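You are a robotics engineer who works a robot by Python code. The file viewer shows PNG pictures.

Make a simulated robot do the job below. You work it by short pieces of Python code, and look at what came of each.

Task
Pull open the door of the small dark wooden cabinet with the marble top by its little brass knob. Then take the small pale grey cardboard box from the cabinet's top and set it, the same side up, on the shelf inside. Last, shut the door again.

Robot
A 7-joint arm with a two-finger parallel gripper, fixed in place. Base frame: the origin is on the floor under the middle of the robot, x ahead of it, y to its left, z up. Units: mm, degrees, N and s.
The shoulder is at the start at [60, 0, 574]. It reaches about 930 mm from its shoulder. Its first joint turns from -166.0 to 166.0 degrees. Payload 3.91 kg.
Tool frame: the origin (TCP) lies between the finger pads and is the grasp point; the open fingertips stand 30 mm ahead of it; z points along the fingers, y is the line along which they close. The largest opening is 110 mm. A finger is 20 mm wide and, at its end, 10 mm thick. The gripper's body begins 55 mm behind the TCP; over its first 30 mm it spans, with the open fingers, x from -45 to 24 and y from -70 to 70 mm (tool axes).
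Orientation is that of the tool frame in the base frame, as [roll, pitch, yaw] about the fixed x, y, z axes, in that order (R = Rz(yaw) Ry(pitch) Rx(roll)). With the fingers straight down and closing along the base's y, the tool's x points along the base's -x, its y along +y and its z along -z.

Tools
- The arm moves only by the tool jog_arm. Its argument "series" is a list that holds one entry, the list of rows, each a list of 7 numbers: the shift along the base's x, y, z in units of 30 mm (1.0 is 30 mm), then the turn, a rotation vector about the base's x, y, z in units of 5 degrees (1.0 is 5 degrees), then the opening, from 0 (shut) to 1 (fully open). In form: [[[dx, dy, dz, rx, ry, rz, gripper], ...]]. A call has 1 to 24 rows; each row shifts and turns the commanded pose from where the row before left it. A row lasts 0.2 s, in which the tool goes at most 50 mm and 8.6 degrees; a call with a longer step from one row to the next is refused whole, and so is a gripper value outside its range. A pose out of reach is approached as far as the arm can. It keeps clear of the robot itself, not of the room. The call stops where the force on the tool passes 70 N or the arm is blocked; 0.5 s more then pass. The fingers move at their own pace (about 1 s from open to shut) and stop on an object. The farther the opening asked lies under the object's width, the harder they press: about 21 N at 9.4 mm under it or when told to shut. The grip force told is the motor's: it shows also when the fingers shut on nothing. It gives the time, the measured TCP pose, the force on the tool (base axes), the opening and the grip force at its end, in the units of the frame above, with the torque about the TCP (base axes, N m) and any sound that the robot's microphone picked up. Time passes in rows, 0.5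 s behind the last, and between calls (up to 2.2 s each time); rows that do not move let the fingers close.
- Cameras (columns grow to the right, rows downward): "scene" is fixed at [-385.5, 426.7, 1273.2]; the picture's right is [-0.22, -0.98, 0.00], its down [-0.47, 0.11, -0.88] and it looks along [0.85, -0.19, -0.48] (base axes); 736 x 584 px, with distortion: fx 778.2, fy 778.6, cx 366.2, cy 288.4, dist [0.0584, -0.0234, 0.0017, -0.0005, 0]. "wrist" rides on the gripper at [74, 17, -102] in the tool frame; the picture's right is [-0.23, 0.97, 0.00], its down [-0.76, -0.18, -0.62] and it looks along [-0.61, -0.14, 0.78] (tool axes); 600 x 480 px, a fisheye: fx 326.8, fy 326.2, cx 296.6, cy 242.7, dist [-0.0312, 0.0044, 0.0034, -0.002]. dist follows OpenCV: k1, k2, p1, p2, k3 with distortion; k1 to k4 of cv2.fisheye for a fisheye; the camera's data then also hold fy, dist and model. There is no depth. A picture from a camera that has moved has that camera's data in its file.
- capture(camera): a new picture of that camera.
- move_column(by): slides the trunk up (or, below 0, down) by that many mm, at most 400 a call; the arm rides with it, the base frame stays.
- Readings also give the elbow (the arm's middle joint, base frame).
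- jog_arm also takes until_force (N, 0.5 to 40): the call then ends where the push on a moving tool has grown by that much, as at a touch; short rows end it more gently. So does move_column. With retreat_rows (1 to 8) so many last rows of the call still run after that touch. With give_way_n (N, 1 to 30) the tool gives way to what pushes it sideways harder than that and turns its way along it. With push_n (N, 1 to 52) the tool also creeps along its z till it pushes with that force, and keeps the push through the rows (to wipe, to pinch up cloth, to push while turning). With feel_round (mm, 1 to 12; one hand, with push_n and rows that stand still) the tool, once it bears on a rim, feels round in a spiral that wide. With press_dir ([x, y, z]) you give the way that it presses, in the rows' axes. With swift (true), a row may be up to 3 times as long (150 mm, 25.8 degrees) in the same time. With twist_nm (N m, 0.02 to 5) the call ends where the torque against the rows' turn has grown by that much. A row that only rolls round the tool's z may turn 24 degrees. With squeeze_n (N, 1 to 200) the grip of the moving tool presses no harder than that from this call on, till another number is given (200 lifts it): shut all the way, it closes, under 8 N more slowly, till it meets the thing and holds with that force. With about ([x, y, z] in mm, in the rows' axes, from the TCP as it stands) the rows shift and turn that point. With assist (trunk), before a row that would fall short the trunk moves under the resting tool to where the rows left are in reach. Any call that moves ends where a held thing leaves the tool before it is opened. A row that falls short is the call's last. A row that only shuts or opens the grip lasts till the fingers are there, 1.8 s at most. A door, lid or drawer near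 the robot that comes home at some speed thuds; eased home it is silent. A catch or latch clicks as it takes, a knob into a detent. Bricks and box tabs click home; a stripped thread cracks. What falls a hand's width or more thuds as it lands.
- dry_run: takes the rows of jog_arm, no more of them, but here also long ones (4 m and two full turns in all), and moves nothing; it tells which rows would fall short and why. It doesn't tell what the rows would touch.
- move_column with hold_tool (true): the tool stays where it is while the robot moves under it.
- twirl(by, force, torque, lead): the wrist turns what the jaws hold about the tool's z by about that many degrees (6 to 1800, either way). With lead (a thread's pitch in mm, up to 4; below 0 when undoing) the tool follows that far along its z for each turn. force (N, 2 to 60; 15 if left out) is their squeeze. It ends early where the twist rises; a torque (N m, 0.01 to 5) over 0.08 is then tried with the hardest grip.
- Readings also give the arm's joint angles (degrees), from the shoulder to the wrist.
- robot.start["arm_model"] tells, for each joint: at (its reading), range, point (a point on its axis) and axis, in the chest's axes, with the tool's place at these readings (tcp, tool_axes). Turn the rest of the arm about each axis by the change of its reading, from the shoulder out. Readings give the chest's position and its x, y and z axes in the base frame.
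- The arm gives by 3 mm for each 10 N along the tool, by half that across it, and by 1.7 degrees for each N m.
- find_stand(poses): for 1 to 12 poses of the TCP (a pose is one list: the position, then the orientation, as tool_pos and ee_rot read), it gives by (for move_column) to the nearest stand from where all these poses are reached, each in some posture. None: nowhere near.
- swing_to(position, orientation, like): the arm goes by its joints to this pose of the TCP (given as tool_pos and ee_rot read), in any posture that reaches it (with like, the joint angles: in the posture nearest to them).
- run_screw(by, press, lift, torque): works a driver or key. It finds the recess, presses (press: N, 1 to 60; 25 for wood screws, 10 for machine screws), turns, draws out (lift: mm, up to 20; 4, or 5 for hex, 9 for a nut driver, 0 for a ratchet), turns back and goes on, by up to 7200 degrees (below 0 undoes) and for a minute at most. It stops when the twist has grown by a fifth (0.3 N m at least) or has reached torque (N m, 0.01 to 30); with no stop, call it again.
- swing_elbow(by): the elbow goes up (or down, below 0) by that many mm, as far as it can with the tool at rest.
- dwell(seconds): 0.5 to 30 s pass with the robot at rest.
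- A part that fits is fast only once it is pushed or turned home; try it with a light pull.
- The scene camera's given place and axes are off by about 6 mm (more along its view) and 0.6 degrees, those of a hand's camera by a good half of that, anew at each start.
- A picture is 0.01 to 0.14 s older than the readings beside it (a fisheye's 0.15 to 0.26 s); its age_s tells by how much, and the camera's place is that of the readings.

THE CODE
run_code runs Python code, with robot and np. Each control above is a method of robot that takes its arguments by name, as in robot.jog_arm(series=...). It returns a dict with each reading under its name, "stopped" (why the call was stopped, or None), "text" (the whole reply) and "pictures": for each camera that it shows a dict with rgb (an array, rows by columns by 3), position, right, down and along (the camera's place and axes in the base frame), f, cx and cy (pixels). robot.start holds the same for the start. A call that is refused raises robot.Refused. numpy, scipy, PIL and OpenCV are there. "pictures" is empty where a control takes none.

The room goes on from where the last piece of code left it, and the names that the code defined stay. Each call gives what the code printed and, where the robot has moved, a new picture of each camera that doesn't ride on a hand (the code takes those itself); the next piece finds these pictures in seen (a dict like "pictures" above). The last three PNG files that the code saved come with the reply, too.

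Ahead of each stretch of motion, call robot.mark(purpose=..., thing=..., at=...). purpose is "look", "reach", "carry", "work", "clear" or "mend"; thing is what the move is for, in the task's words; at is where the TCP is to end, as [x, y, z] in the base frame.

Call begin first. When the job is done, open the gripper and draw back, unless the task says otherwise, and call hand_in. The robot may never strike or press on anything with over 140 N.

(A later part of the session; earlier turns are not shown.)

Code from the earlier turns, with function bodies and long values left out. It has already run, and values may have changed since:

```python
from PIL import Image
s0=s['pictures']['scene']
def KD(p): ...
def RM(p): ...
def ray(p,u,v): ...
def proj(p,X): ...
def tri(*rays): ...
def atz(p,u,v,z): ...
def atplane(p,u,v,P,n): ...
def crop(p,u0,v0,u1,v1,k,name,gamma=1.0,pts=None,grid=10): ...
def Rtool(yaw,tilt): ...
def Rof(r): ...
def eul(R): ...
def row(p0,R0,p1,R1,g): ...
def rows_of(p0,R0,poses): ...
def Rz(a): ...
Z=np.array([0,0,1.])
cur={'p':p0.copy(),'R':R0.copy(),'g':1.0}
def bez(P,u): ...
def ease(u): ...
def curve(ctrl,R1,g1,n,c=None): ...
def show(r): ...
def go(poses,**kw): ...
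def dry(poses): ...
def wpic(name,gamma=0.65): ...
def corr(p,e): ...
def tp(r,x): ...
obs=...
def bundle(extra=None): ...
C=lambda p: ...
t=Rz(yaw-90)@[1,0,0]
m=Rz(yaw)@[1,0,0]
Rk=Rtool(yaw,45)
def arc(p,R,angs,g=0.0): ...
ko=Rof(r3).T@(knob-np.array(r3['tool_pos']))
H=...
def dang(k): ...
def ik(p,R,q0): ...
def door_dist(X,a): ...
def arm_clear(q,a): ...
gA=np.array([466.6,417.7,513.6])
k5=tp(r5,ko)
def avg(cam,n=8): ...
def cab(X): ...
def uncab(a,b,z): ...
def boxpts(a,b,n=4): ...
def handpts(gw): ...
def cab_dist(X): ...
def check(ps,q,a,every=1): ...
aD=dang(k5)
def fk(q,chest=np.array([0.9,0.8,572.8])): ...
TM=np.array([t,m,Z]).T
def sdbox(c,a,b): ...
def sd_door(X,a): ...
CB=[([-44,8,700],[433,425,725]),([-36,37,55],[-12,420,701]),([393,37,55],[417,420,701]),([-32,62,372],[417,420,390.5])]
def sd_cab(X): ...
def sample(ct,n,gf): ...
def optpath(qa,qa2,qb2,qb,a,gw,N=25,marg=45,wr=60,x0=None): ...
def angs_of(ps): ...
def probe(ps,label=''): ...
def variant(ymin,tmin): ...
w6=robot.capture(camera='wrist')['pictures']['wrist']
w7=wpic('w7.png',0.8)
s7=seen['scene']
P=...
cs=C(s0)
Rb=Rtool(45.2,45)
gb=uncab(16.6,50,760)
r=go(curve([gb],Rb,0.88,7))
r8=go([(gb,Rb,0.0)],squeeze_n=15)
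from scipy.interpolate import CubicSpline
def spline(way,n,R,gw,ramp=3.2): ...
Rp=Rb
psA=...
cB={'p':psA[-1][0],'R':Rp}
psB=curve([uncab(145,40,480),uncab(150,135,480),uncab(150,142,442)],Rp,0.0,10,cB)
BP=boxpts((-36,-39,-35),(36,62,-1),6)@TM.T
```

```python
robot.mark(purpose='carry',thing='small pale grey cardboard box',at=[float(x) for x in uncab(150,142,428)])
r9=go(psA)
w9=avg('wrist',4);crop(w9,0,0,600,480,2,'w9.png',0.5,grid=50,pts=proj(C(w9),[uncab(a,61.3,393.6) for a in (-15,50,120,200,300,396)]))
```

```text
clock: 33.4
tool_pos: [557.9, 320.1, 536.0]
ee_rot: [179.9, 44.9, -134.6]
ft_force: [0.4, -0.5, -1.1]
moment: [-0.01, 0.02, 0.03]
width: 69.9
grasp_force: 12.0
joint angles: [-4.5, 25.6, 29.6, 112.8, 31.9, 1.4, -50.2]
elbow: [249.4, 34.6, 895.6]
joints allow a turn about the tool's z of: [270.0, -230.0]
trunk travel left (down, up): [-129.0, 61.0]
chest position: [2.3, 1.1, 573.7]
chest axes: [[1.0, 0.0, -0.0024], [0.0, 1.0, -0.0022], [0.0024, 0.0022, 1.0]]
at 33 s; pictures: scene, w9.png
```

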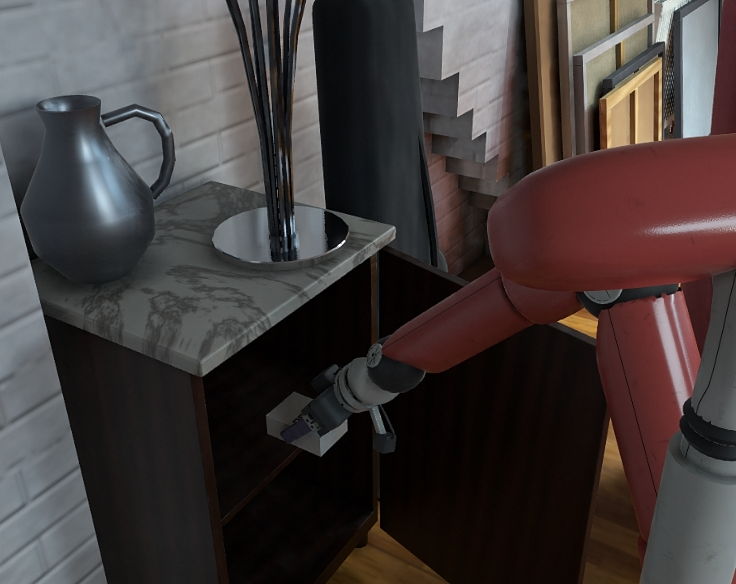

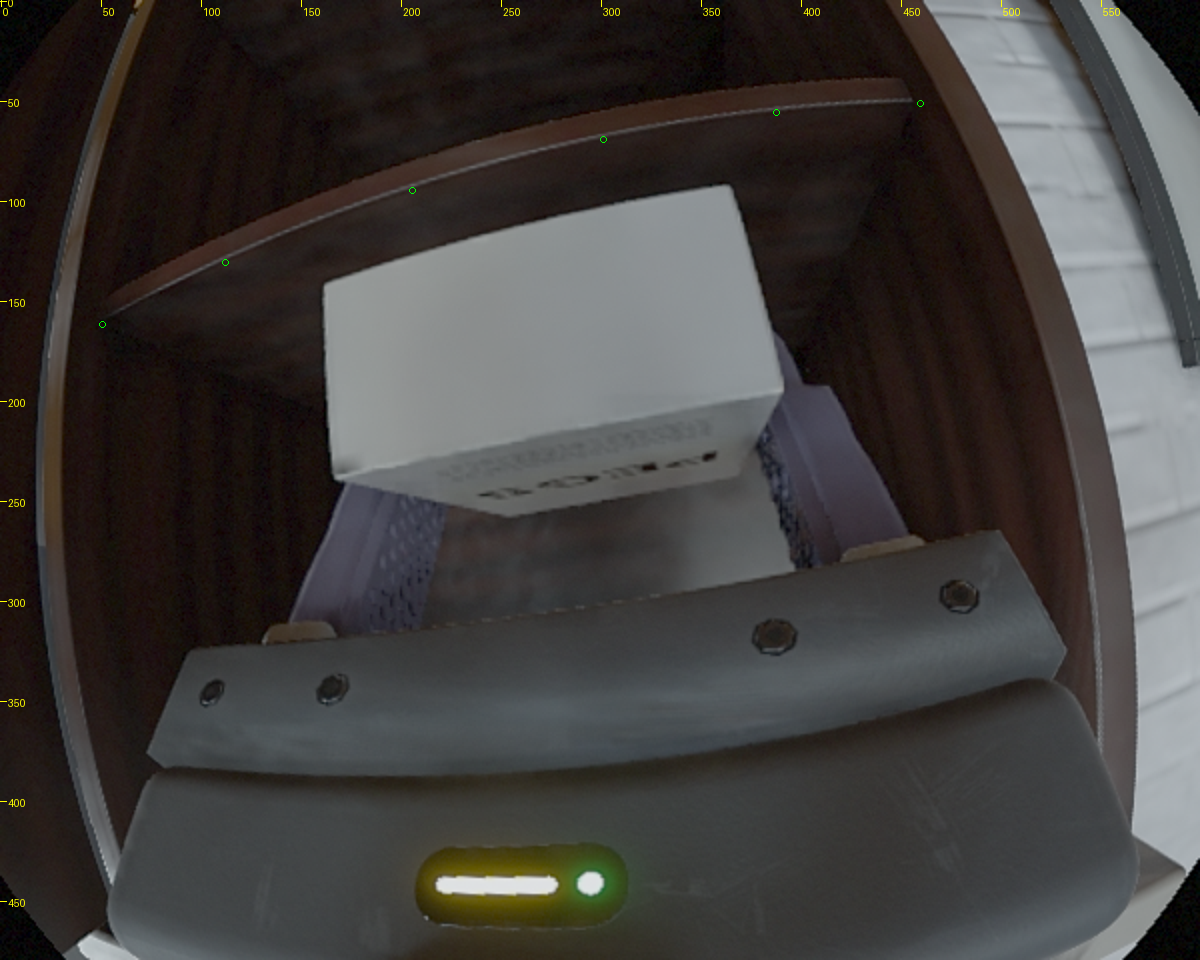

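```python
psB=curve([uncab(145,35,472),uncab(150,138,468),uncab(150,142,441)],Rp,0.0,9)
r=go(psB)
assert not r['stopped'] and np.linalg.norm(r['ft_force'])<4
r10=go([(uncab(150,142,z),Rp,0.0) for z in np.arange(438,417,-2.0)],until_force=2.5)
w10=wpic('w10.png',0.55)
```

```text
clock: 35.5
tool_pos: [681.5, 422.6, 440.6]
ee_rot: [179.9, 44.9, -134.6]
ft_force: [-0.7, -1.0, -1.0]
moment: [-0.01, 0.01, -0.01]
width: 69.9
grasp_force: 12.3
joint angles: [-25.8, 51.7, 9.4, 77.7, 30.4, 8.4, -44.9]
elbow: [342.4, 143.1, 774.9]
joints allow a turn about the tool's z of: [250.0, -210.0]
trunk travel left (down, up): [-129.0, 61.0]
chest position: [2.7, 1.6, 573.7]
chest axes: [[1.0, 0.0, -0.0032], [0.0, 1.0, -0.0032], [0.0032, 0.0032, 1.0]]
clock: 37.4
tool_pos: [683.8, 423.1, 430.4]
ee_rot: [179.9, 44.9, -134.6]
ft_force: [-0.7, 0.6, 1.0]
moment: [-0.01, -0.01, 0.03]
width: 69.9
grasp_force: 12.6
joint angles: [-25.2, 52.8, 10.5, 77.7, 30.0, 7.3, -45.4]
elbow: [349.0, 144.6, 768.7]
joints allow a turn about the tool's z of: [250.0, -210.0]
trunk travel left (down, up): [-128.0, 62.0]
chest position: [2.6, 1.5, 573.7]
chest axes: [[1.0, 0.0001, -0.0029], [-0.0001, 1.0, -0.003], [0.0029, 0.003, 1.0]]
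stopped in row 7: the force on the tool changed by as much as was asked; the commanded pose now lies on the row's line, as far along as the tool got
at 37 s; pictures: scene, w10.png
```

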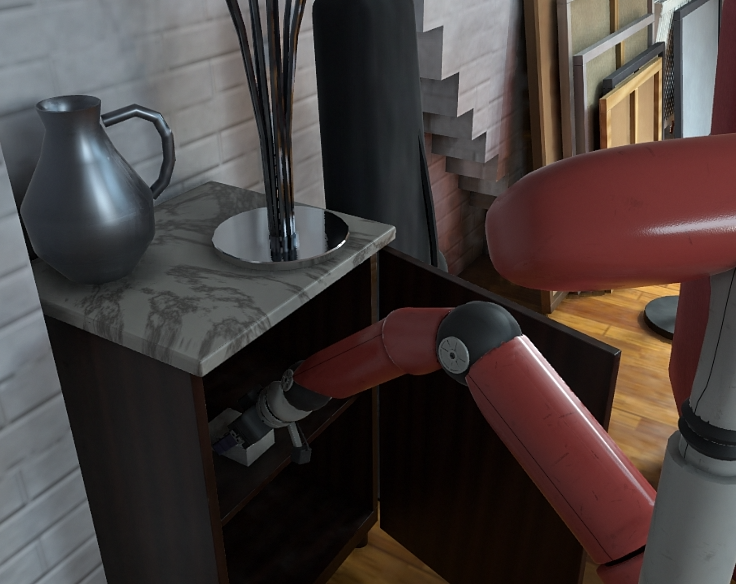

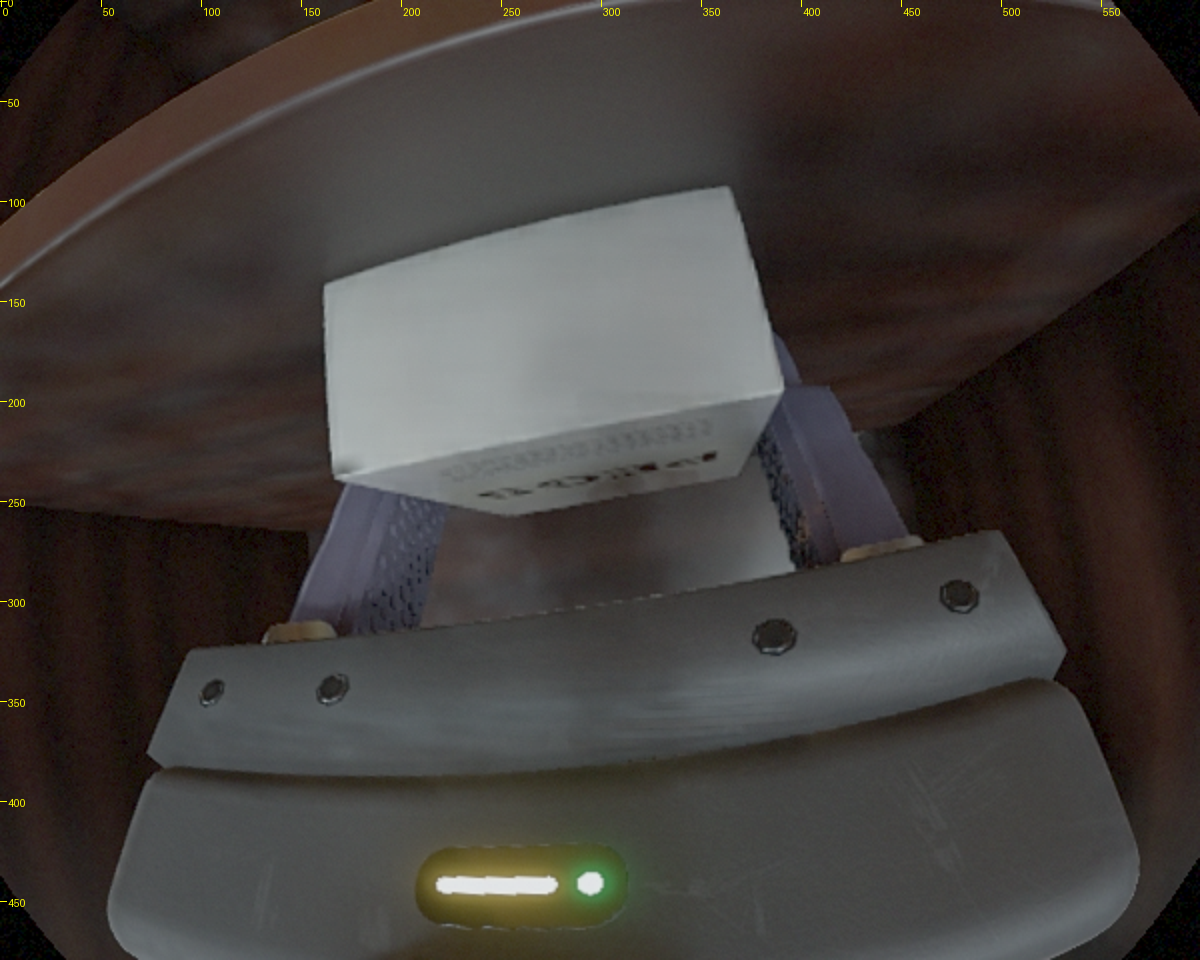

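```python
CB[3]=([-32,62,377],[417,420,395.4]);CB[0]=([-45,10,702],[434,425,726])
pP=cur['p'].copy();RP=cur['R'].copy()
q10=np.array(r10['joint angles'])
out1=pP-m*52+Z*42
psR=[(pP,RP,0.84),(pP,RP,0.84),(pP,RP,0.84),(pP-m*6+Z*7,RP,0.84),(pP-m*24+Z*23,RP,0.84),(out1,RP,0.84)]
# is the door where it was left?
print(proj(C(s7),[H+Rz(aD)@(uncab(-33,18,695)-H)]), proj(C(w6),k5))
RK=Rz(aD)@Rk;gK=k5-RK@np.array([0,0,19.5]);preK=gK-RK[:,2]*45
qa=ik(out1,RP,q10);qa2=ik(out1-m*70+Z*25,RP,qa)
res={}
for nm,q0 in (('normal',[26,31,0,100,24,88,-155]),('flip',[26,31,0,100,-156,-88,25])):
    qb=ik(preK,RK,np.array(q0,float));qb2=ik(preK-RK[:,2]*45+RK[:,1]*25,RK,qb)
    ct=optpath(qa,qa2,qb2,qb,aD,0.5,marg=42)
    ps=sample(ct,24,lambda x:float(np.interp(x,[.1,.4],[.84,.36])));ps[-1]=(preK,RK,.36)
    res[nm]=ps;check(ps,qa,aD);angs_of(ps)
crop(w6,200,120,400,280,5,'a.png',0.6,pts=proj(C(w6),k5))
```

```text
[[619.73 350.44]] [[295.07 184.99]]
cost 6367.18720883343
0 [641. 377. 479.] [-18.  42.  17.  92.  30.   5. -48.] door 152 cab 60 arm-door [202. 199. 192.] arm-cab 106
1 [629. 360. 495.] [-16.  38.  18.  95.  29.   7. -48.] door 143 cab 62 arm-door [207. 201. 188.] arm-cab 108
2 [612. 338. 522.] [-13.  33.  19.  99.  29.  11. -50.] door 130 cab 57 arm-door [220. 209. 181.] arm-cab 118
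3 [595. 315. 550.] [-10.  28.  20. 102.  29.  16. -52.] door 117 cab 42 arm-door [235. 220. 171.] arm-cab 139
4 [579. 293. 579.] [ -6.  23.  21. 103.  29.  23. -55.] door 101 cab 39 arm-door [250. 232. 160.] arm-cab 163
5 [565. 271. 608.] [ -2.  19.  23. 104.  31.  29. -59.] door 89 cab 38 arm-door [266. 244. 155.] arm-cab 189
6 [553. 248. 637.] [  2.  15.  23. 104.  32.  37. -63.] door 73 cab 55 arm-door [279. 256. 156.] arm-cab 218
7 [545. 223. 666.] [  5.  13.  23. 102.  33.  45. -68.] door 64 cab 75 arm-door [289. 267. 162.] arm-cab 247
8 [542. 196. 693.] [  9.  11.  22.  99.  33.  53. -72.] door 53 cab 94 arm-door [294. 275. 173.] arm-cab 276
9 [542. 165. 718.] [ 12.  11.  21.  95.  34.  61. -76.] door 37 cab 112 arm-door [295. 279. 189.] arm-cab 304
10 [544. 132. 739.] [ 15.  11.  20.  91.  34.  69. -81.] door 50 cab 134 arm-door [293. 280. 207.] arm-cab 331
11 [545.  96. 756.] [ 18.  12.  19.  87.  34.  76. -85.] door 51 cab 158 arm-door [289. 279. 224.] arm-cab 358
12 [546.  59. 767.] [ 22.  14.  18.  82.  33.  83. -90.] door 43 cab 185 arm-door [282. 276. 240.] arm-cab 383
13 [544.  20. 772.] [ 25.  16.  17.  79.  33.  89. -96.] door 47 cab 213 arm-door [274. 272. 248.] arm-cab 406
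14 [541. -18. 770.] [  28.   19.   16.   76.   32.   94. -102.] door 45 cab 241 arm-door [265. 266. 247.] arm-cab 426
15 [536. -53. 759.] [  31.   21.   16.   74.   31.   99. -108.] door 41 cab 269 arm-door [257. 259. 243.] arm-cab 443
16 [530. -84. 740.] [  34.   24.   15.   73.   29.  101. -115.] door 43 cab 290 arm-door [249. 249. 236.] arm-cab 456
17 [ 522. -108.  713.] [  36.   26.   15.   75.   27.  102. -122.] door 50 cab 303 arm-door [242. 238. 227.] arm-cab 464
18 [ 512. -123.  681.] [  38.   29.   16.   77.   25.  102. -129.] door 60 cab 314 arm-door [236. 227. 215.] arm-cab 468
19 [ 501. -131.  646.] [  39.   30.   16.   81.   23.  100. -135.] door 63 cab 324 arm-door [232. 215. 201.] arm-cab 467
20 [ 488. -133.  611.] [  39.   32.   16.   85.   20.   98. -141.] door 59 cab 333 arm-door [228. 203. 186.] arm-cab 465
21 [ 474. -128.  578.] [  39.   33.   16.   90.   18.   95. -145.] door 49 cab 341 arm-door [224. 191. 171.] arm-cab 460
22 [ 465. -121.  557.] [  39.   33.   17.   93.   17.   92. -147.] door 40 cab 345 arm-door [222. 182. 159.] arm-cab 454
23 [ 462. -114.  547.] [  39.   33.   17.   94.   17.   91. -148.] door 32 cab 343 arm-door [220. 177. 151.] arm-cab 448
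[(46, 45, 0), (47, 46, 0), (49, 48, 0), (51, 49, 0), (54, 50, 0), (58, 51, 0), (61, 52, 0), (65, 52, 0), (69, 53, 0), (72, 53, 0), (75, 53, 0), (79, 53, 0), (82, 52, 0), (85, 52, 0), (89, 52, 0), (93, 51, 0), (97, 50, 0), (102, 49, 0), (106, 48, 0), (110, 47, 0), (114, 46, 0), (117, 45, 0), (120, 45, 0), (121, 45, 0)]
cost 9611.051665782472
0 [639. 376. 478.] [-18.  42.  17.  93.  30.   4. -48.] door 153 cab 59 arm-door [201. 198. 192.] arm-cab 108
1 [623. 360. 494.] [-14.  38.  21.  98.  30.   2. -48.] door 148 cab 71 arm-door [204. 198. 188.] arm-cab 120
2 [603. 342. 523.] [ -7.  33.  29. 105.  28.  -3. -49.] door 143 cab 69 arm-door [210. 198. 184.] arm-cab 142
3 [585. 328. 555.] [  4.  30.  41. 111.  23.  -6. -48.] door 138 cab 61 arm-door [215. 195. 177.] arm-cab 169
4 [567. 313. 587.] [ 18.  29.  54. 115.  18.  -7. -48.] door 130 cab 51 arm-door [221. 190. 168.] arm-cab 198
5 [550. 295. 619.] [ 32.  29.  68. 118.  15.  -5. -49.] door 114 cab 62 arm-door [231. 188. 158.] arm-cab 226
6 [536. 273. 650.] [ 45.  30.  80. 119.  13.   2. -51.] door 92 cab 67 arm-door [245. 193. 149.] arm-cab 254
7 [528. 246. 681.] [ 55.  31.  89. 117.  12.  11. -53.] door 79 cab 67 arm-door [260. 207. 142.] arm-cab 281
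8 [525. 216. 710.] [ 63.  33.  95. 114.  11.  21. -55.] door 70 cab 85 arm-door [272. 224. 144.] arm-cab 307
9 [525. 184. 736.] [ 67.  34.  98. 109.  10.  32. -57.] door 46 cab 108 arm-door [281. 238. 158.] arm-cab 333
10 [526. 150. 759.] [ 70.  36.  99. 104.   8.  42. -58.] door 36 cab 133 arm-door [285. 250. 180.] arm-cab 360
11 [528. 114. 777.] [ 71.  37.  98.  98.   6.  53. -61.] door 49 cab 161 arm-door [286. 258. 203.] arm-cab 385
12 [529.  76. 789.] [ 71.  39.  97.  92.   4.  62. -63.] door 64 cab 188 arm-door [284. 262. 219.] arm-cab 408
13 [529.  37. 793.] [ 70.  42.  96.  86.   2.  72. -67.] door 72 cab 215 arm-door [280. 264. 230.] arm-cab 428
14 [529.  -2. 788.] [ 70.  45.  94.  81.  -0.  80. -71.] door 65 cab 241 arm-door [276. 264. 238.] arm-cab 444
15 [527. -40. 775.] [ 69.  48.  93.  78.  -3.  87. -75.] door 52 cab 266 arm-door [272. 263. 242.] arm-cab 456
16 [525. -73. 753.] [ 69.  51.  91.  76.  -5.  92. -80.] door 43 cab 289 arm-door [270. 262. 243.] arm-cab 466
17 [520. -99. 724.] [ 69.  55.  90.  75.  -8.  96. -85.] door 43 cab 307 arm-door [270. 260. 241.] arm-cab 471
18 [ 514. -117.  689.] [ 69.  58.  89.  77. -11.  98. -90.] door 54 cab 314 arm-door [272. 259. 238.] arm-cab 472
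19 [ 505. -127.  651.] [ 70.  61.  88.  80. -14.  98. -94.] door 60 cab 322 arm-door [276. 259. 232.] arm-cab 470
20 [ 492. -130.  614.] [ 71.  63.  86.  84. -17.  98. -98.] door 58 cab 329 arm-door [280. 258. 223.] arm-cab 465
21 [ 477. -127.  580.] [  72.   65.   85.   89.  -20.   96. -101.] door 49 cab 338 arm-door [285. 257. 212.] arm-cab 459
22 [ 466. -121.  558.] [  73.   66.   85.   92.  -22.   95. -103.] door 40 cab 344 arm-door [287. 256. 202.] arm-cab 454
23 [ 462. -114.  547.] [  73.   67.   84.   94.  -23.   93. -103.] door 32 cab 343 arm-door [287. 253. 195.] arm-cab 448
[(45, 45, 0), (45, 44, 0), (44, 41, -1), (44, 37, -2), (46, 34, -3), (50, 31, -3), (54, 30, -3), (58, 30, -3), (62, 31, -2), (65, 33, -2), (69, 34, -2), (73, 36, -2), (76, 38, -2), (81, 40, -2), (85, 41, -2), (90, 42, -1), (95, 42, -1), (99, 43, -1), (104, 43, -1), (108, 43, 0), (113, 44, 0), (117, 44, 0), (120, 45, 0), (121, 45, 0)]
at 37 s; pictures: a.png
```

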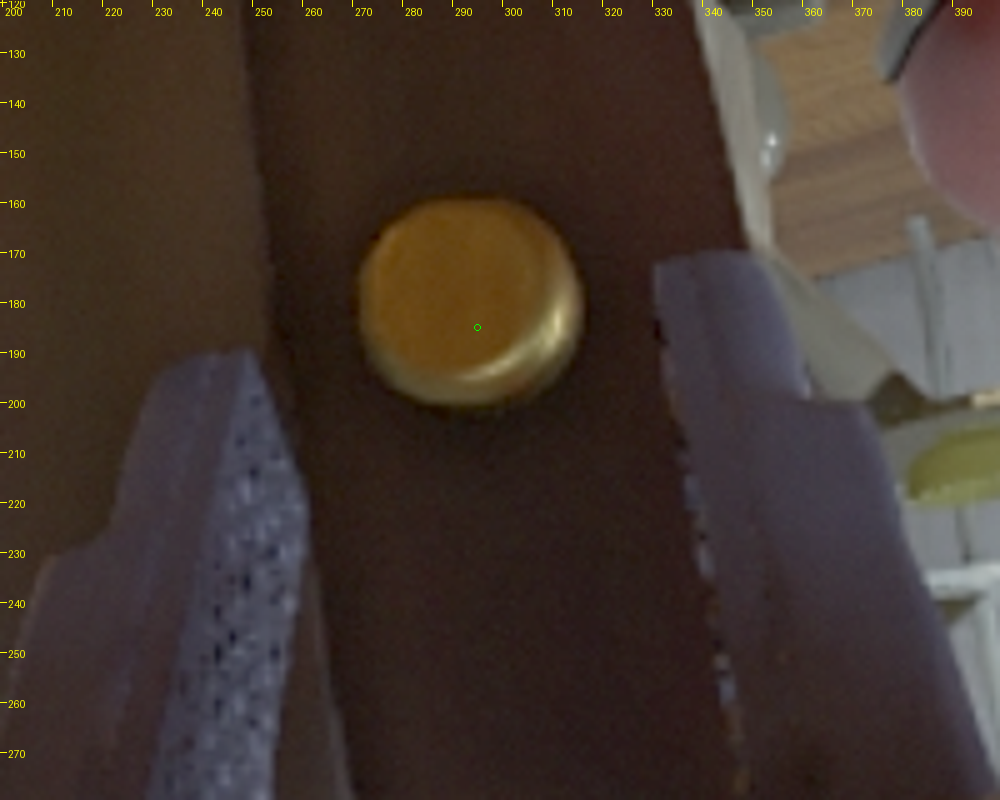

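```python
v=res['normal']
dry([psR[-1]]+v[1::2]+[(gK,RK,.3)]+arc(gK,RK,np.linspace(-7.5,-76,10)))
q=q10
for p,R,_ in [psR[-1]]+v+[(gK,RK,.3)]: q=ik(p,R,q)
for a in np.linspace(0,-75,26):
    p,R,_=arc(gK,RK,[a])[0];q=ik(p,R,q)
    if round(a)%15==0: print(a,q.round(),arm_clear(q,aD+a).round())
a=np.array(rows_of(out1,RP,v));print(np.linalg.norm(a[:,:3],axis=1).max()*30,np.linalg.norm(a[:,3:6],axis=1).max()*5)
robot.mark(purpose='clear',thing='small pale grey cardboard box',at=[float(x) for x in out1])
r11=go(psR,squeeze_n=200)
w11=wpic('w11.png',0.55)
```

```text
max step 79.13256534176439 8.793317245530899 every row is in reach
0.0 [  38.   33.   17.  102.   17.   83. -148.] [220. 162. 124.]
-15.0 [  37.   20.   20.  124.   33.   67. -143.] [247. 214. 157.]
-30.0 [  31.   11.   27.  139.   55.   52. -138.] [293. 261. 174.]
-45.0 [  19.    9.   37.  142.   84.   32. -134.] [372. 309. 174.]
-60.0 [  -6.   15.   32.  134.  129.   13. -152.] [444. 343. 174.]
-75.0 [ -49.   24.   -4.  116.  163.    5. -162.] [472. 356. 174.]
40.23746943122124 4.416238095063686
clock: 39.5
tool_pos: [644.4, 386.5, 470.9]
ee_rot: [179.9, 44.8, -134.7]
ft_force: [-1.3, -1.0, -0.2]
moment: [-0.01, 0.01, 0.03]
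width: 92.9
grasp_force: 0.1
joint angles: [-19.6, 43.0, 15.7, 90.8, 29.6, 4.4, -46.9]
elbow: [320.8, 104.0, 821.7]
joints allow a turn about the tool's z of: [260.0, -220.0]
trunk travel left (down, up): [-128.0, 62.0]
chest position: [2.5, 1.3, 573.7]
chest axes: [[1.0, 0.0, -0.0028], [-0.0001, 1.0, -0.0027], [0.0028, 0.0027, 1.0]]
at 40 s; pictures: scene, w11.png
```

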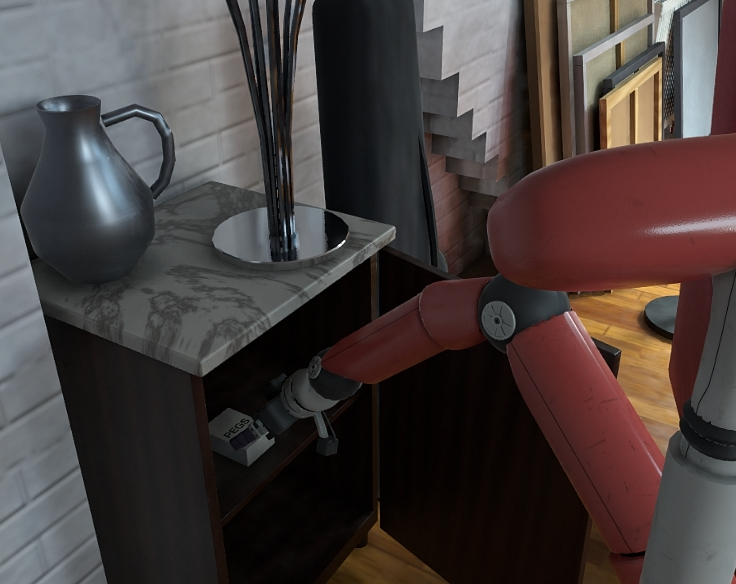

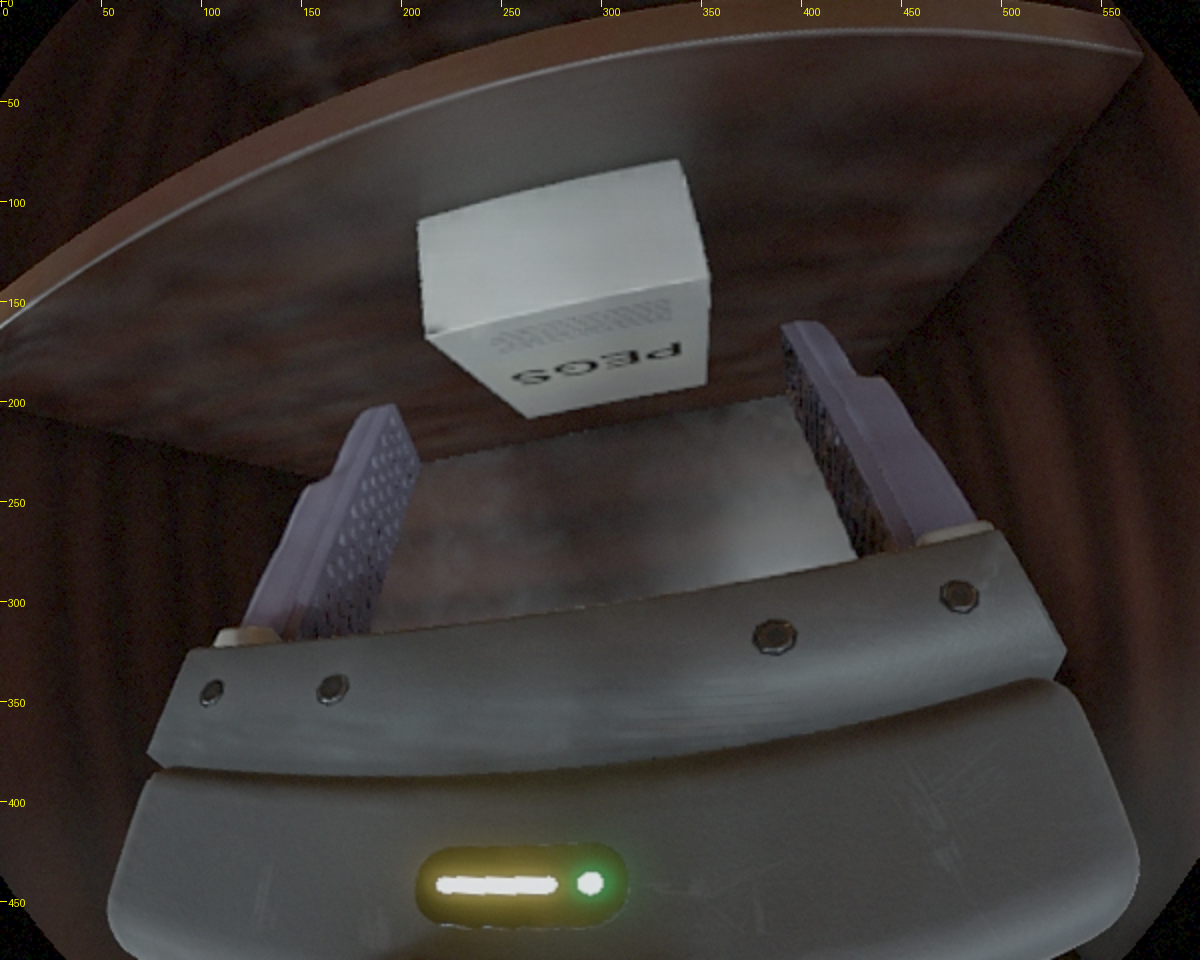

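```python
robot.mark(purpose='reach',thing='little brass knob',at=[float(x) for x in gK])
r12=go(v)
w12=wpic('w12.png',0.6)
print(cur['p'],proj(C(w12),k5))
crop(w12,200,120,400,280,5,'a.png',0.6,pts=proj(C(w12),k5))
```

```text
clock: 45.3
tool_pos: [461.4, -112.1, 547.4]
ee_rot: [179.8, 45.0, -59.7]
ft_force: [0.5, -0.1, 0.5]
moment: [0.01, -0.02, 0.02]
width: 39.2
grasp_force: 0.0
joint angles: [40.1, 33.2, 18.7, 95.0, 16.1, 90.1, -146.8]
elbow: [249.5, -144.6, 863.0]
joints allow a turn about the tool's z of: [350.0, -100.0]
trunk travel left (down, up): [-128.0, 62.0]
chest position: [1.0, -0.9, 573.3]
chest axes: [[1.0, 0.0, -0.0023], [0.0, 1.0, 0.0004], [0.0023, -0.0004, 1.0]]
[ 461.89 -113.78  547.2 ] [[298.47 164.35]]
at 45 s; pictures: scene, w12.png, a.png
```

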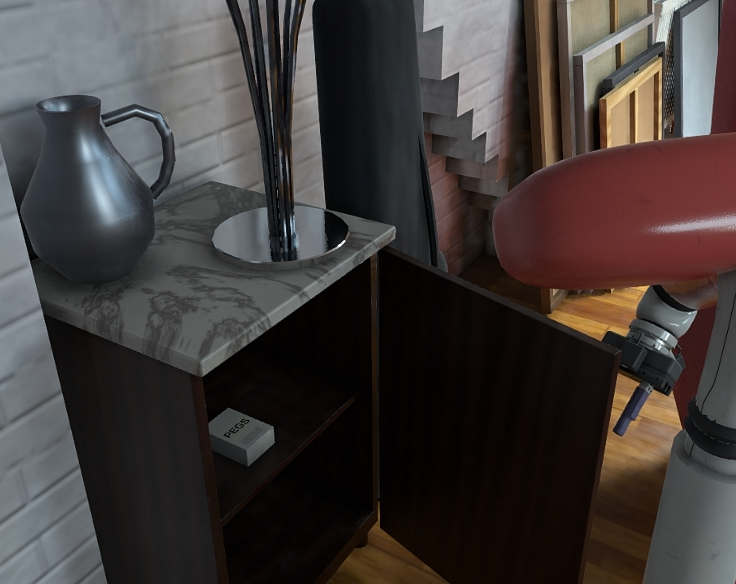

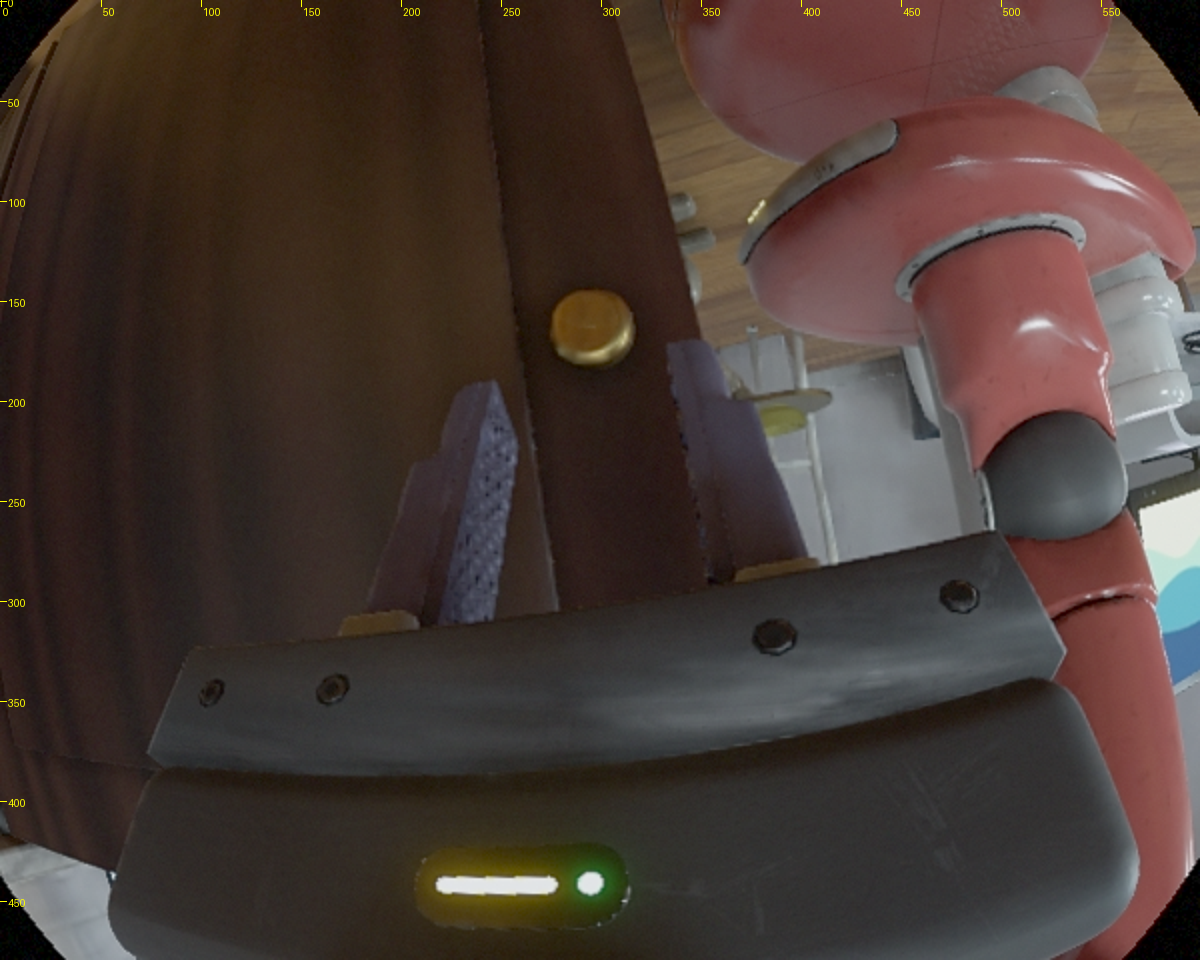

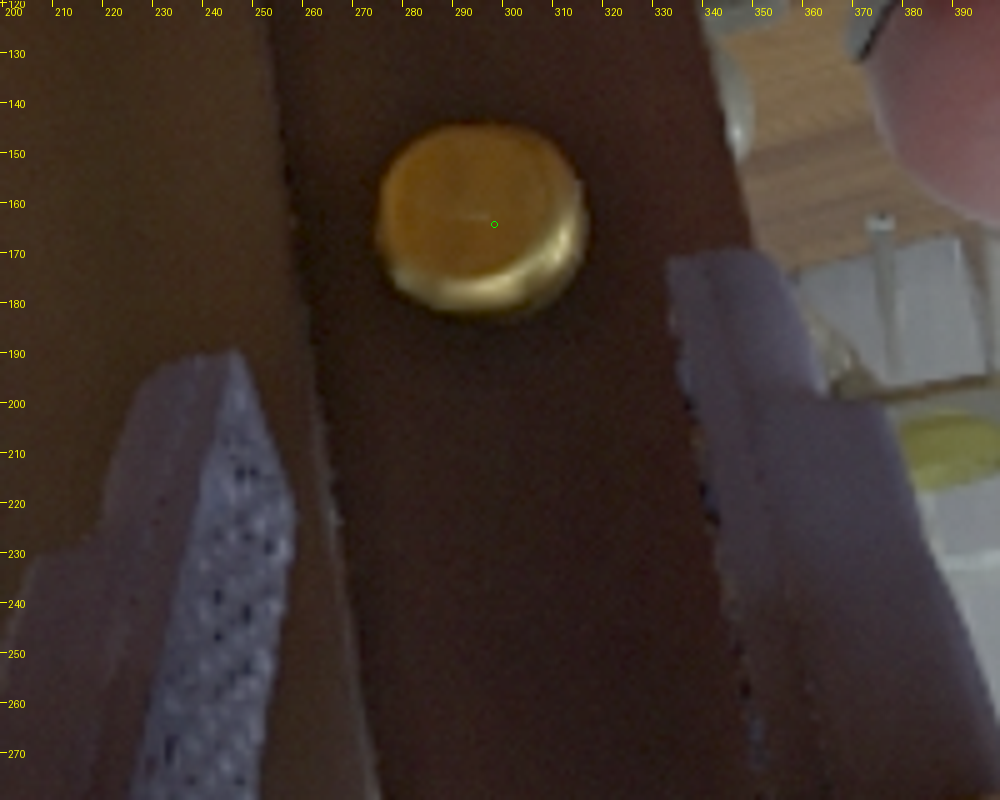

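```python
kk=atz(C(w12),296,163.3,500.2);kt=Rof(r12).T@(kk-np.array(r12['tool_pos']));print(kk,kt,k5)
gK2=cur['p']+RK@np.array([0,0.3,47.5])
robot.mark(purpose='reach',thing='little brass knob',at=[float(x) for x in gK2])
r=go(curve([gK2],RK,0.32,5))
r13=go([(gK2,RK,0.0)])
w13=wpic('w13.png',0.6)
k13=tp(r13,ko);print(dang(k13),np.linalg.norm(k13-H))
dry(arc(cur['p'],cur['R'],np.linspace(-3.2,-76,24)))
```

```text
[439.23 -72.83 500.2 ] [ 1.49 -0.9  65.26] [438.62 -74.55 501.59]
clock: 46.7
tool_pos: [443.3, -83.1, 514.2]
ee_rot: [179.8, 45.2, -59.7]
ft_force: [-0.5, -0.5, 0.9]
moment: [0.01, 0.03, -0.02]
width: 35.6
grasp_force: 0.1
joint angles: [39.3, 32.6, 19.4, 102.9, 17.0, 82.7, -147.6]
elbow: [247.2, -137.3, 867.4]
joints allow a turn about the tool's z of: [360.0, -100.0]
trunk travel left (down, up): [-128.0, 62.0]
chest position: [1.0, -0.9, 573.3]
chest axes: [[1.0, 0.0, -0.0022], [0.0, 1.0, 0.0003], [0.0022, -0.0003, 1.0]]
clock: 47.5
tool_pos: [442.0, -84.3, 513.5]
ee_rot: [179.7, 45.2, -59.7]
ft_force: [-1.1, -1.6, 0.4]
mean force: [-0.42, -0.3, 0.02]
moment: [-0.02, 0.04, 0.03]
width: 24.0
grasp_force: 20.8
joint angles: [39.3, 32.7, 19.4, 102.9, 16.9, 82.7, -147.7]
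elbow: [247.7, -136.3, 871.6]
joints allow a turn about the tool's z of: [360.0, -100.0]
trunk travel left (down, up): [-128.0, 62.0]
chest position: [0.9, -0.9, 573.2]
chest axes: [[1.0, 0.0, -0.0022], [0.0, 1.0, 0.0003], [0.0022, -0.0003, 1.0]]
74.55629422990398 413.6335937038175
max step 23.105476869862684 3.199999999999998 every row is in reach
at 48 s; pictures: scene, w13.png
```

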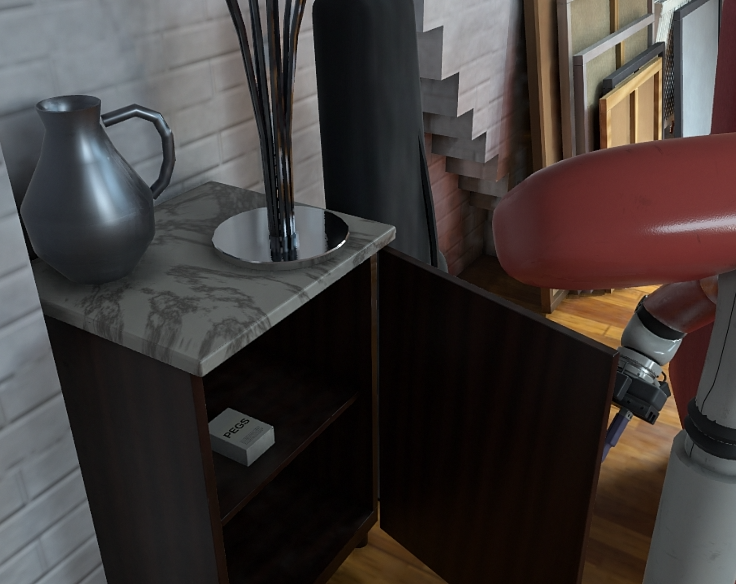

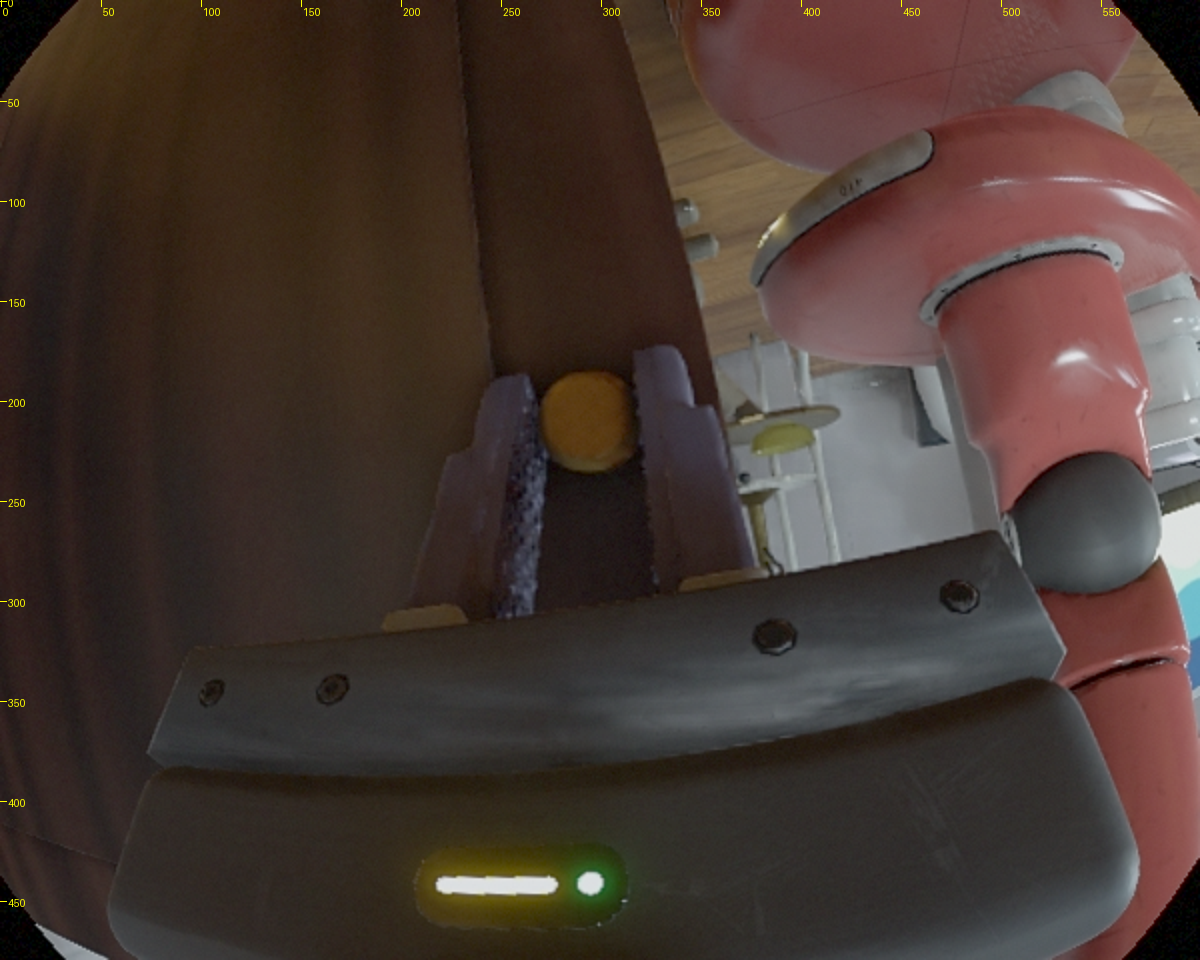

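```python
n=24
w=np.minimum(1,np.minimum(np.arange(1,n+1),np.arange(n,0,-1))/4.5);e=np.cumsum(w)/w.sum()
ps=arc(cur['p'],cur['R'],-(dang(k13)-3.0)*e)
robot.mark(purpose='work',thing='cabinet door, by its little brass knob',at=[float(x) for x in gA])
r14=go(ps,give_way_n=5)
print('planned',ps[-1][0],eul(ps[-1][1]))
k14=tp(r14,ko);print(dang(k14),np.linalg.norm(k14-H))
w14=wpic('w14.png',0.6)
```

```text
clock: 52.8
tool_pos: [453.5, 401.1, 513.4]
ee_rot: [179.8, 45.1, -132.1]
ft_force: [-2.7, 3.4, -0.3]
moment: [-0.1, 0.01, 0.02]
width: 24.0
grasp_force: 20.7
joint angles: [-42.9, 21.2, 1.9, 120.8, 164.7, 7.5, -167.5]
elbow: [184.8, 115.5, 908.2]
joints allow a turn about the tool's z of: [340.0, -120.0]
trunk travel left (down, up): [-128.0, 62.0]
chest position: [0.7, 2.6, 572.8]
chest axes: [[1.0, 0.0, -0.0015], [0.0, 1.0, -0.0034], [0.0015, 0.0034, 1.0]]
planned [452.05 398.7  513.61] [-180.     45.   -130.88]
2.8940110532113863 412.05408016300254
at 53 s; pictures: scene, w14.png
```

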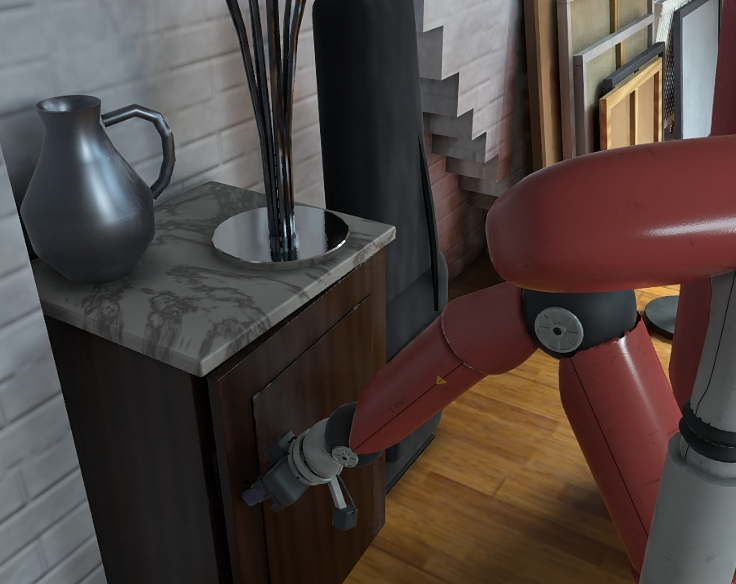

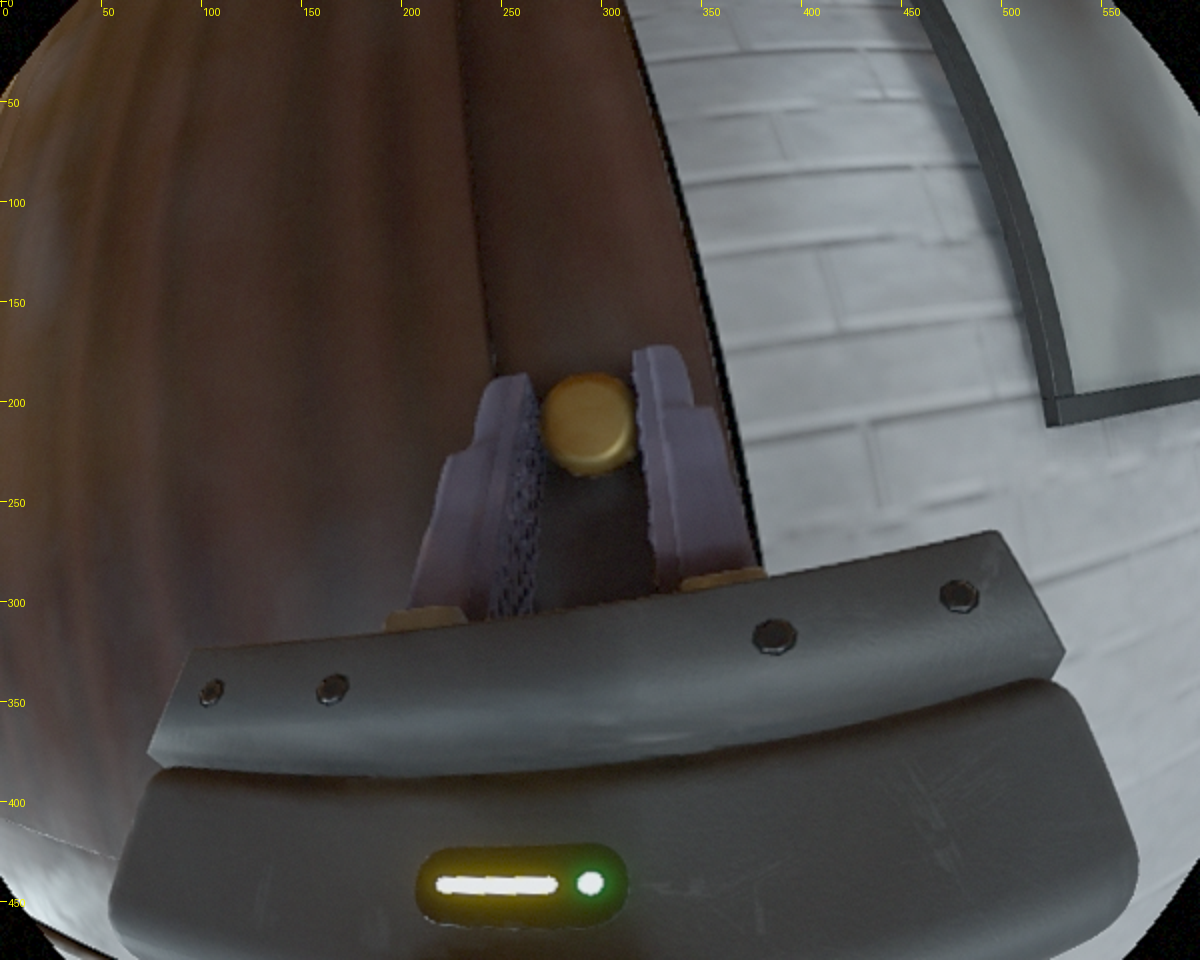

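```python
ps=arc(cur['p'],cur['R'],-np.array([.5,1.1,1.7,2.2,2.55,2.8,3.0,3.2,3.4,3.6,3.8]))
dry(ps)
r15=go(ps,until_force=6)
k15=tp(r15,ko);print(dang(k15),np.linalg.norm(k15-H))
w15=wpic('w15.png',0.6)
```

```text
max step 4.335715871884159 0.599999999999999 every row is in reach
clock: 55.3
tool_pos: [466.1, 416.9, 513.4]
ee_rot: [179.9, 44.8, -135.2]
ft_force: [-2.5, 2.4, 0.0]
moment: [-0.08, 0.0, 0.07]
width: 24.0
grasp_force: 20.9
joint angles: [-52.7, 23.8, -8.2, 116.4, 155.6, 5.6, -153.1]
elbow: [175.7, 145.7, 902.9]
joints allow a turn about the tool's z of: [330.0, -130.0]
trunk travel left (down, up): [-129.0, 61.0]
chest position: [0.6, 2.5, 573.0]
chest axes: [[1.0, -0.0001, -0.0013], [0.0001, 1.0, -0.0034], [0.0013, 0.0034, 1.0]]
heard: click
stopped in row 10: the force on the tool changed by as much as was asked; the commanded pose now lies on the row's line, as far along as the tool got
0.10744358570559598 411.9035166321366
at 55 s; pictures: scene, w15.png
```

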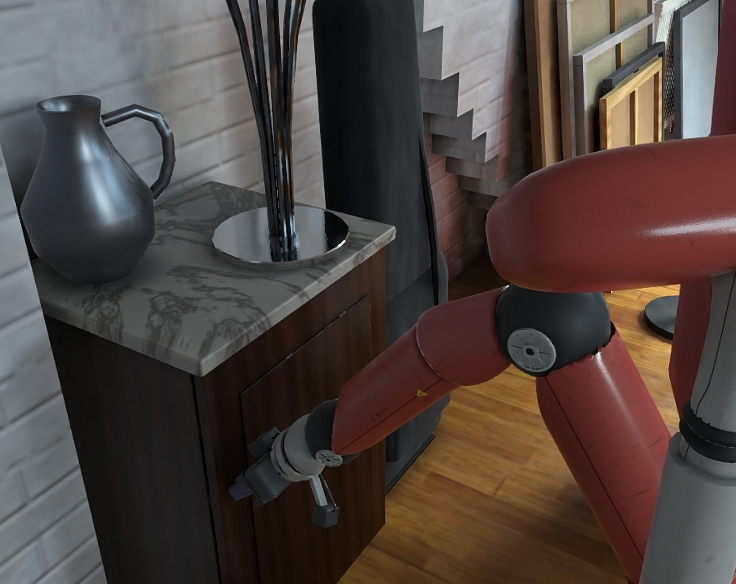

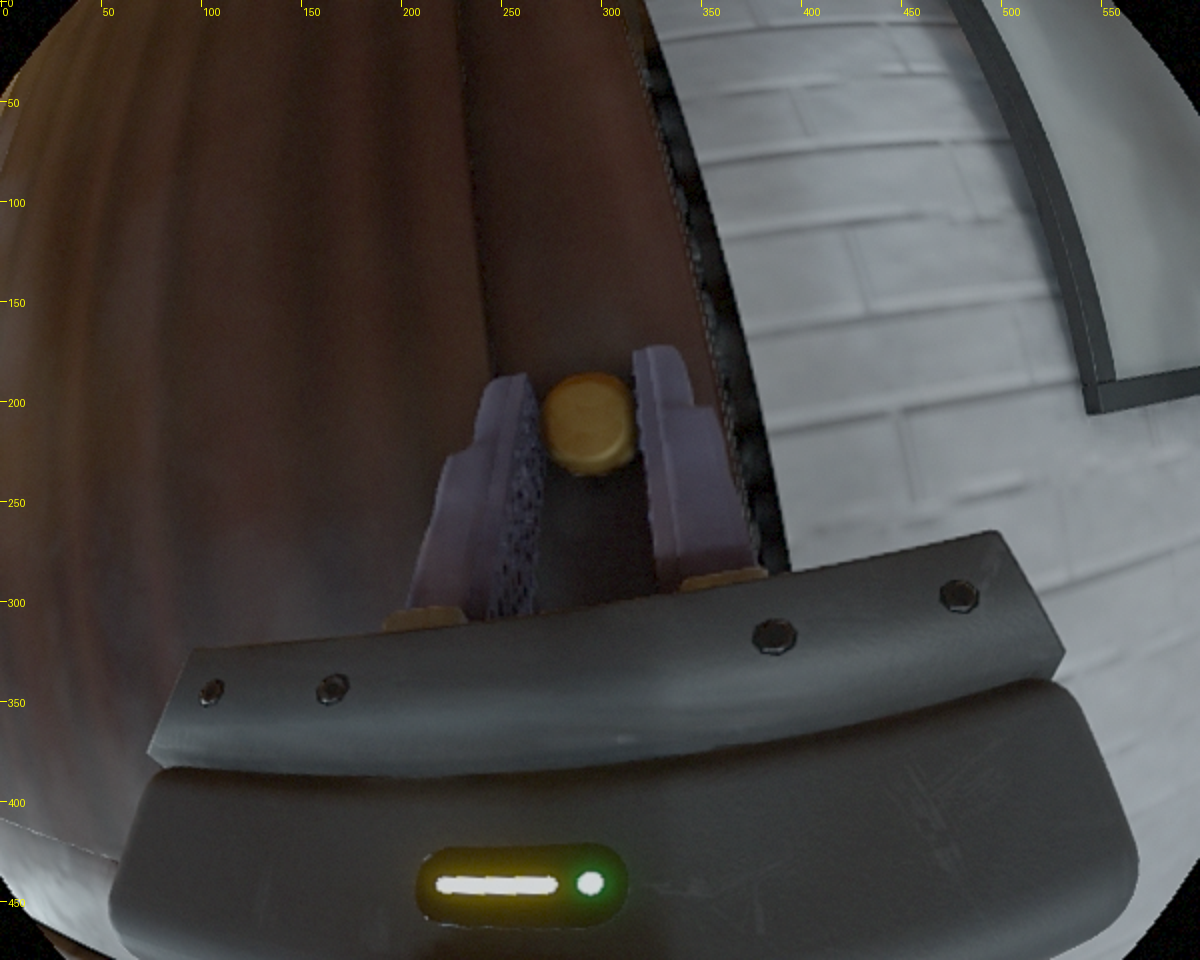

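```python
p=cur['p'].copy();R=cur['R'].copy();z=R[:,2]
ps=[(p,R,.35),(p,R,.35),(p-z*3,R,.35),(p-z*14,R,.35),(p-z*34,R,.5)]+[(p-z*d,R,1.0) for d in (60,90,120,145,162,170)]
dry(ps)
robot.mark(purpose='clear',thing='little brass knob',at=[float(x) for x in ps[-1][0]])
r16=go(ps)
w16=wpic('w16.png',0.6)
s16=robot.capture(camera='scene')['pictures']['scene']
print(proj(C(w16),P['knob']))
im=np.hstack([s0['rgb'][60:584,0:410],s16['rgb'][60:584,0:410]])/255.
Image.fromarray((im**0.6*255).astype(np.uint8)).resize((1640,1048),Image.LANCZOS).save('a.png')
```

```text
max step 29.999999999999986 0.0 every row is in reach
clock: 59.8
tool_pos: [383.6, 330.5, 634.0]
ee_rot: [180.0, 45.0, -135.3]
ft_force: [-0.5, -0.3, 0.5]
moment: [0.0, 0.03, 0.05]
width: 109.8
grasp_force: 0.0
joint angles: [-144.2, 17.3, -108.4, 129.3, 64.7, 20.2, -57.9]
elbow: [1.1, 87.4, 933.9]
joints allow a turn about the tool's z of: [0.0, -140.0]
trunk travel left (down, up): [-129.0, 61.0]
chest position: [0.2, 2.2, 572.2]
chest axes: [[1.0, 0.0, -0.0002], [0.0, 1.0, -0.0025], [0.0002, 0.0025, 1.0]]
[[297.21 108.07]]
at 60 s; pictures: scene, w16.png, a.png
```

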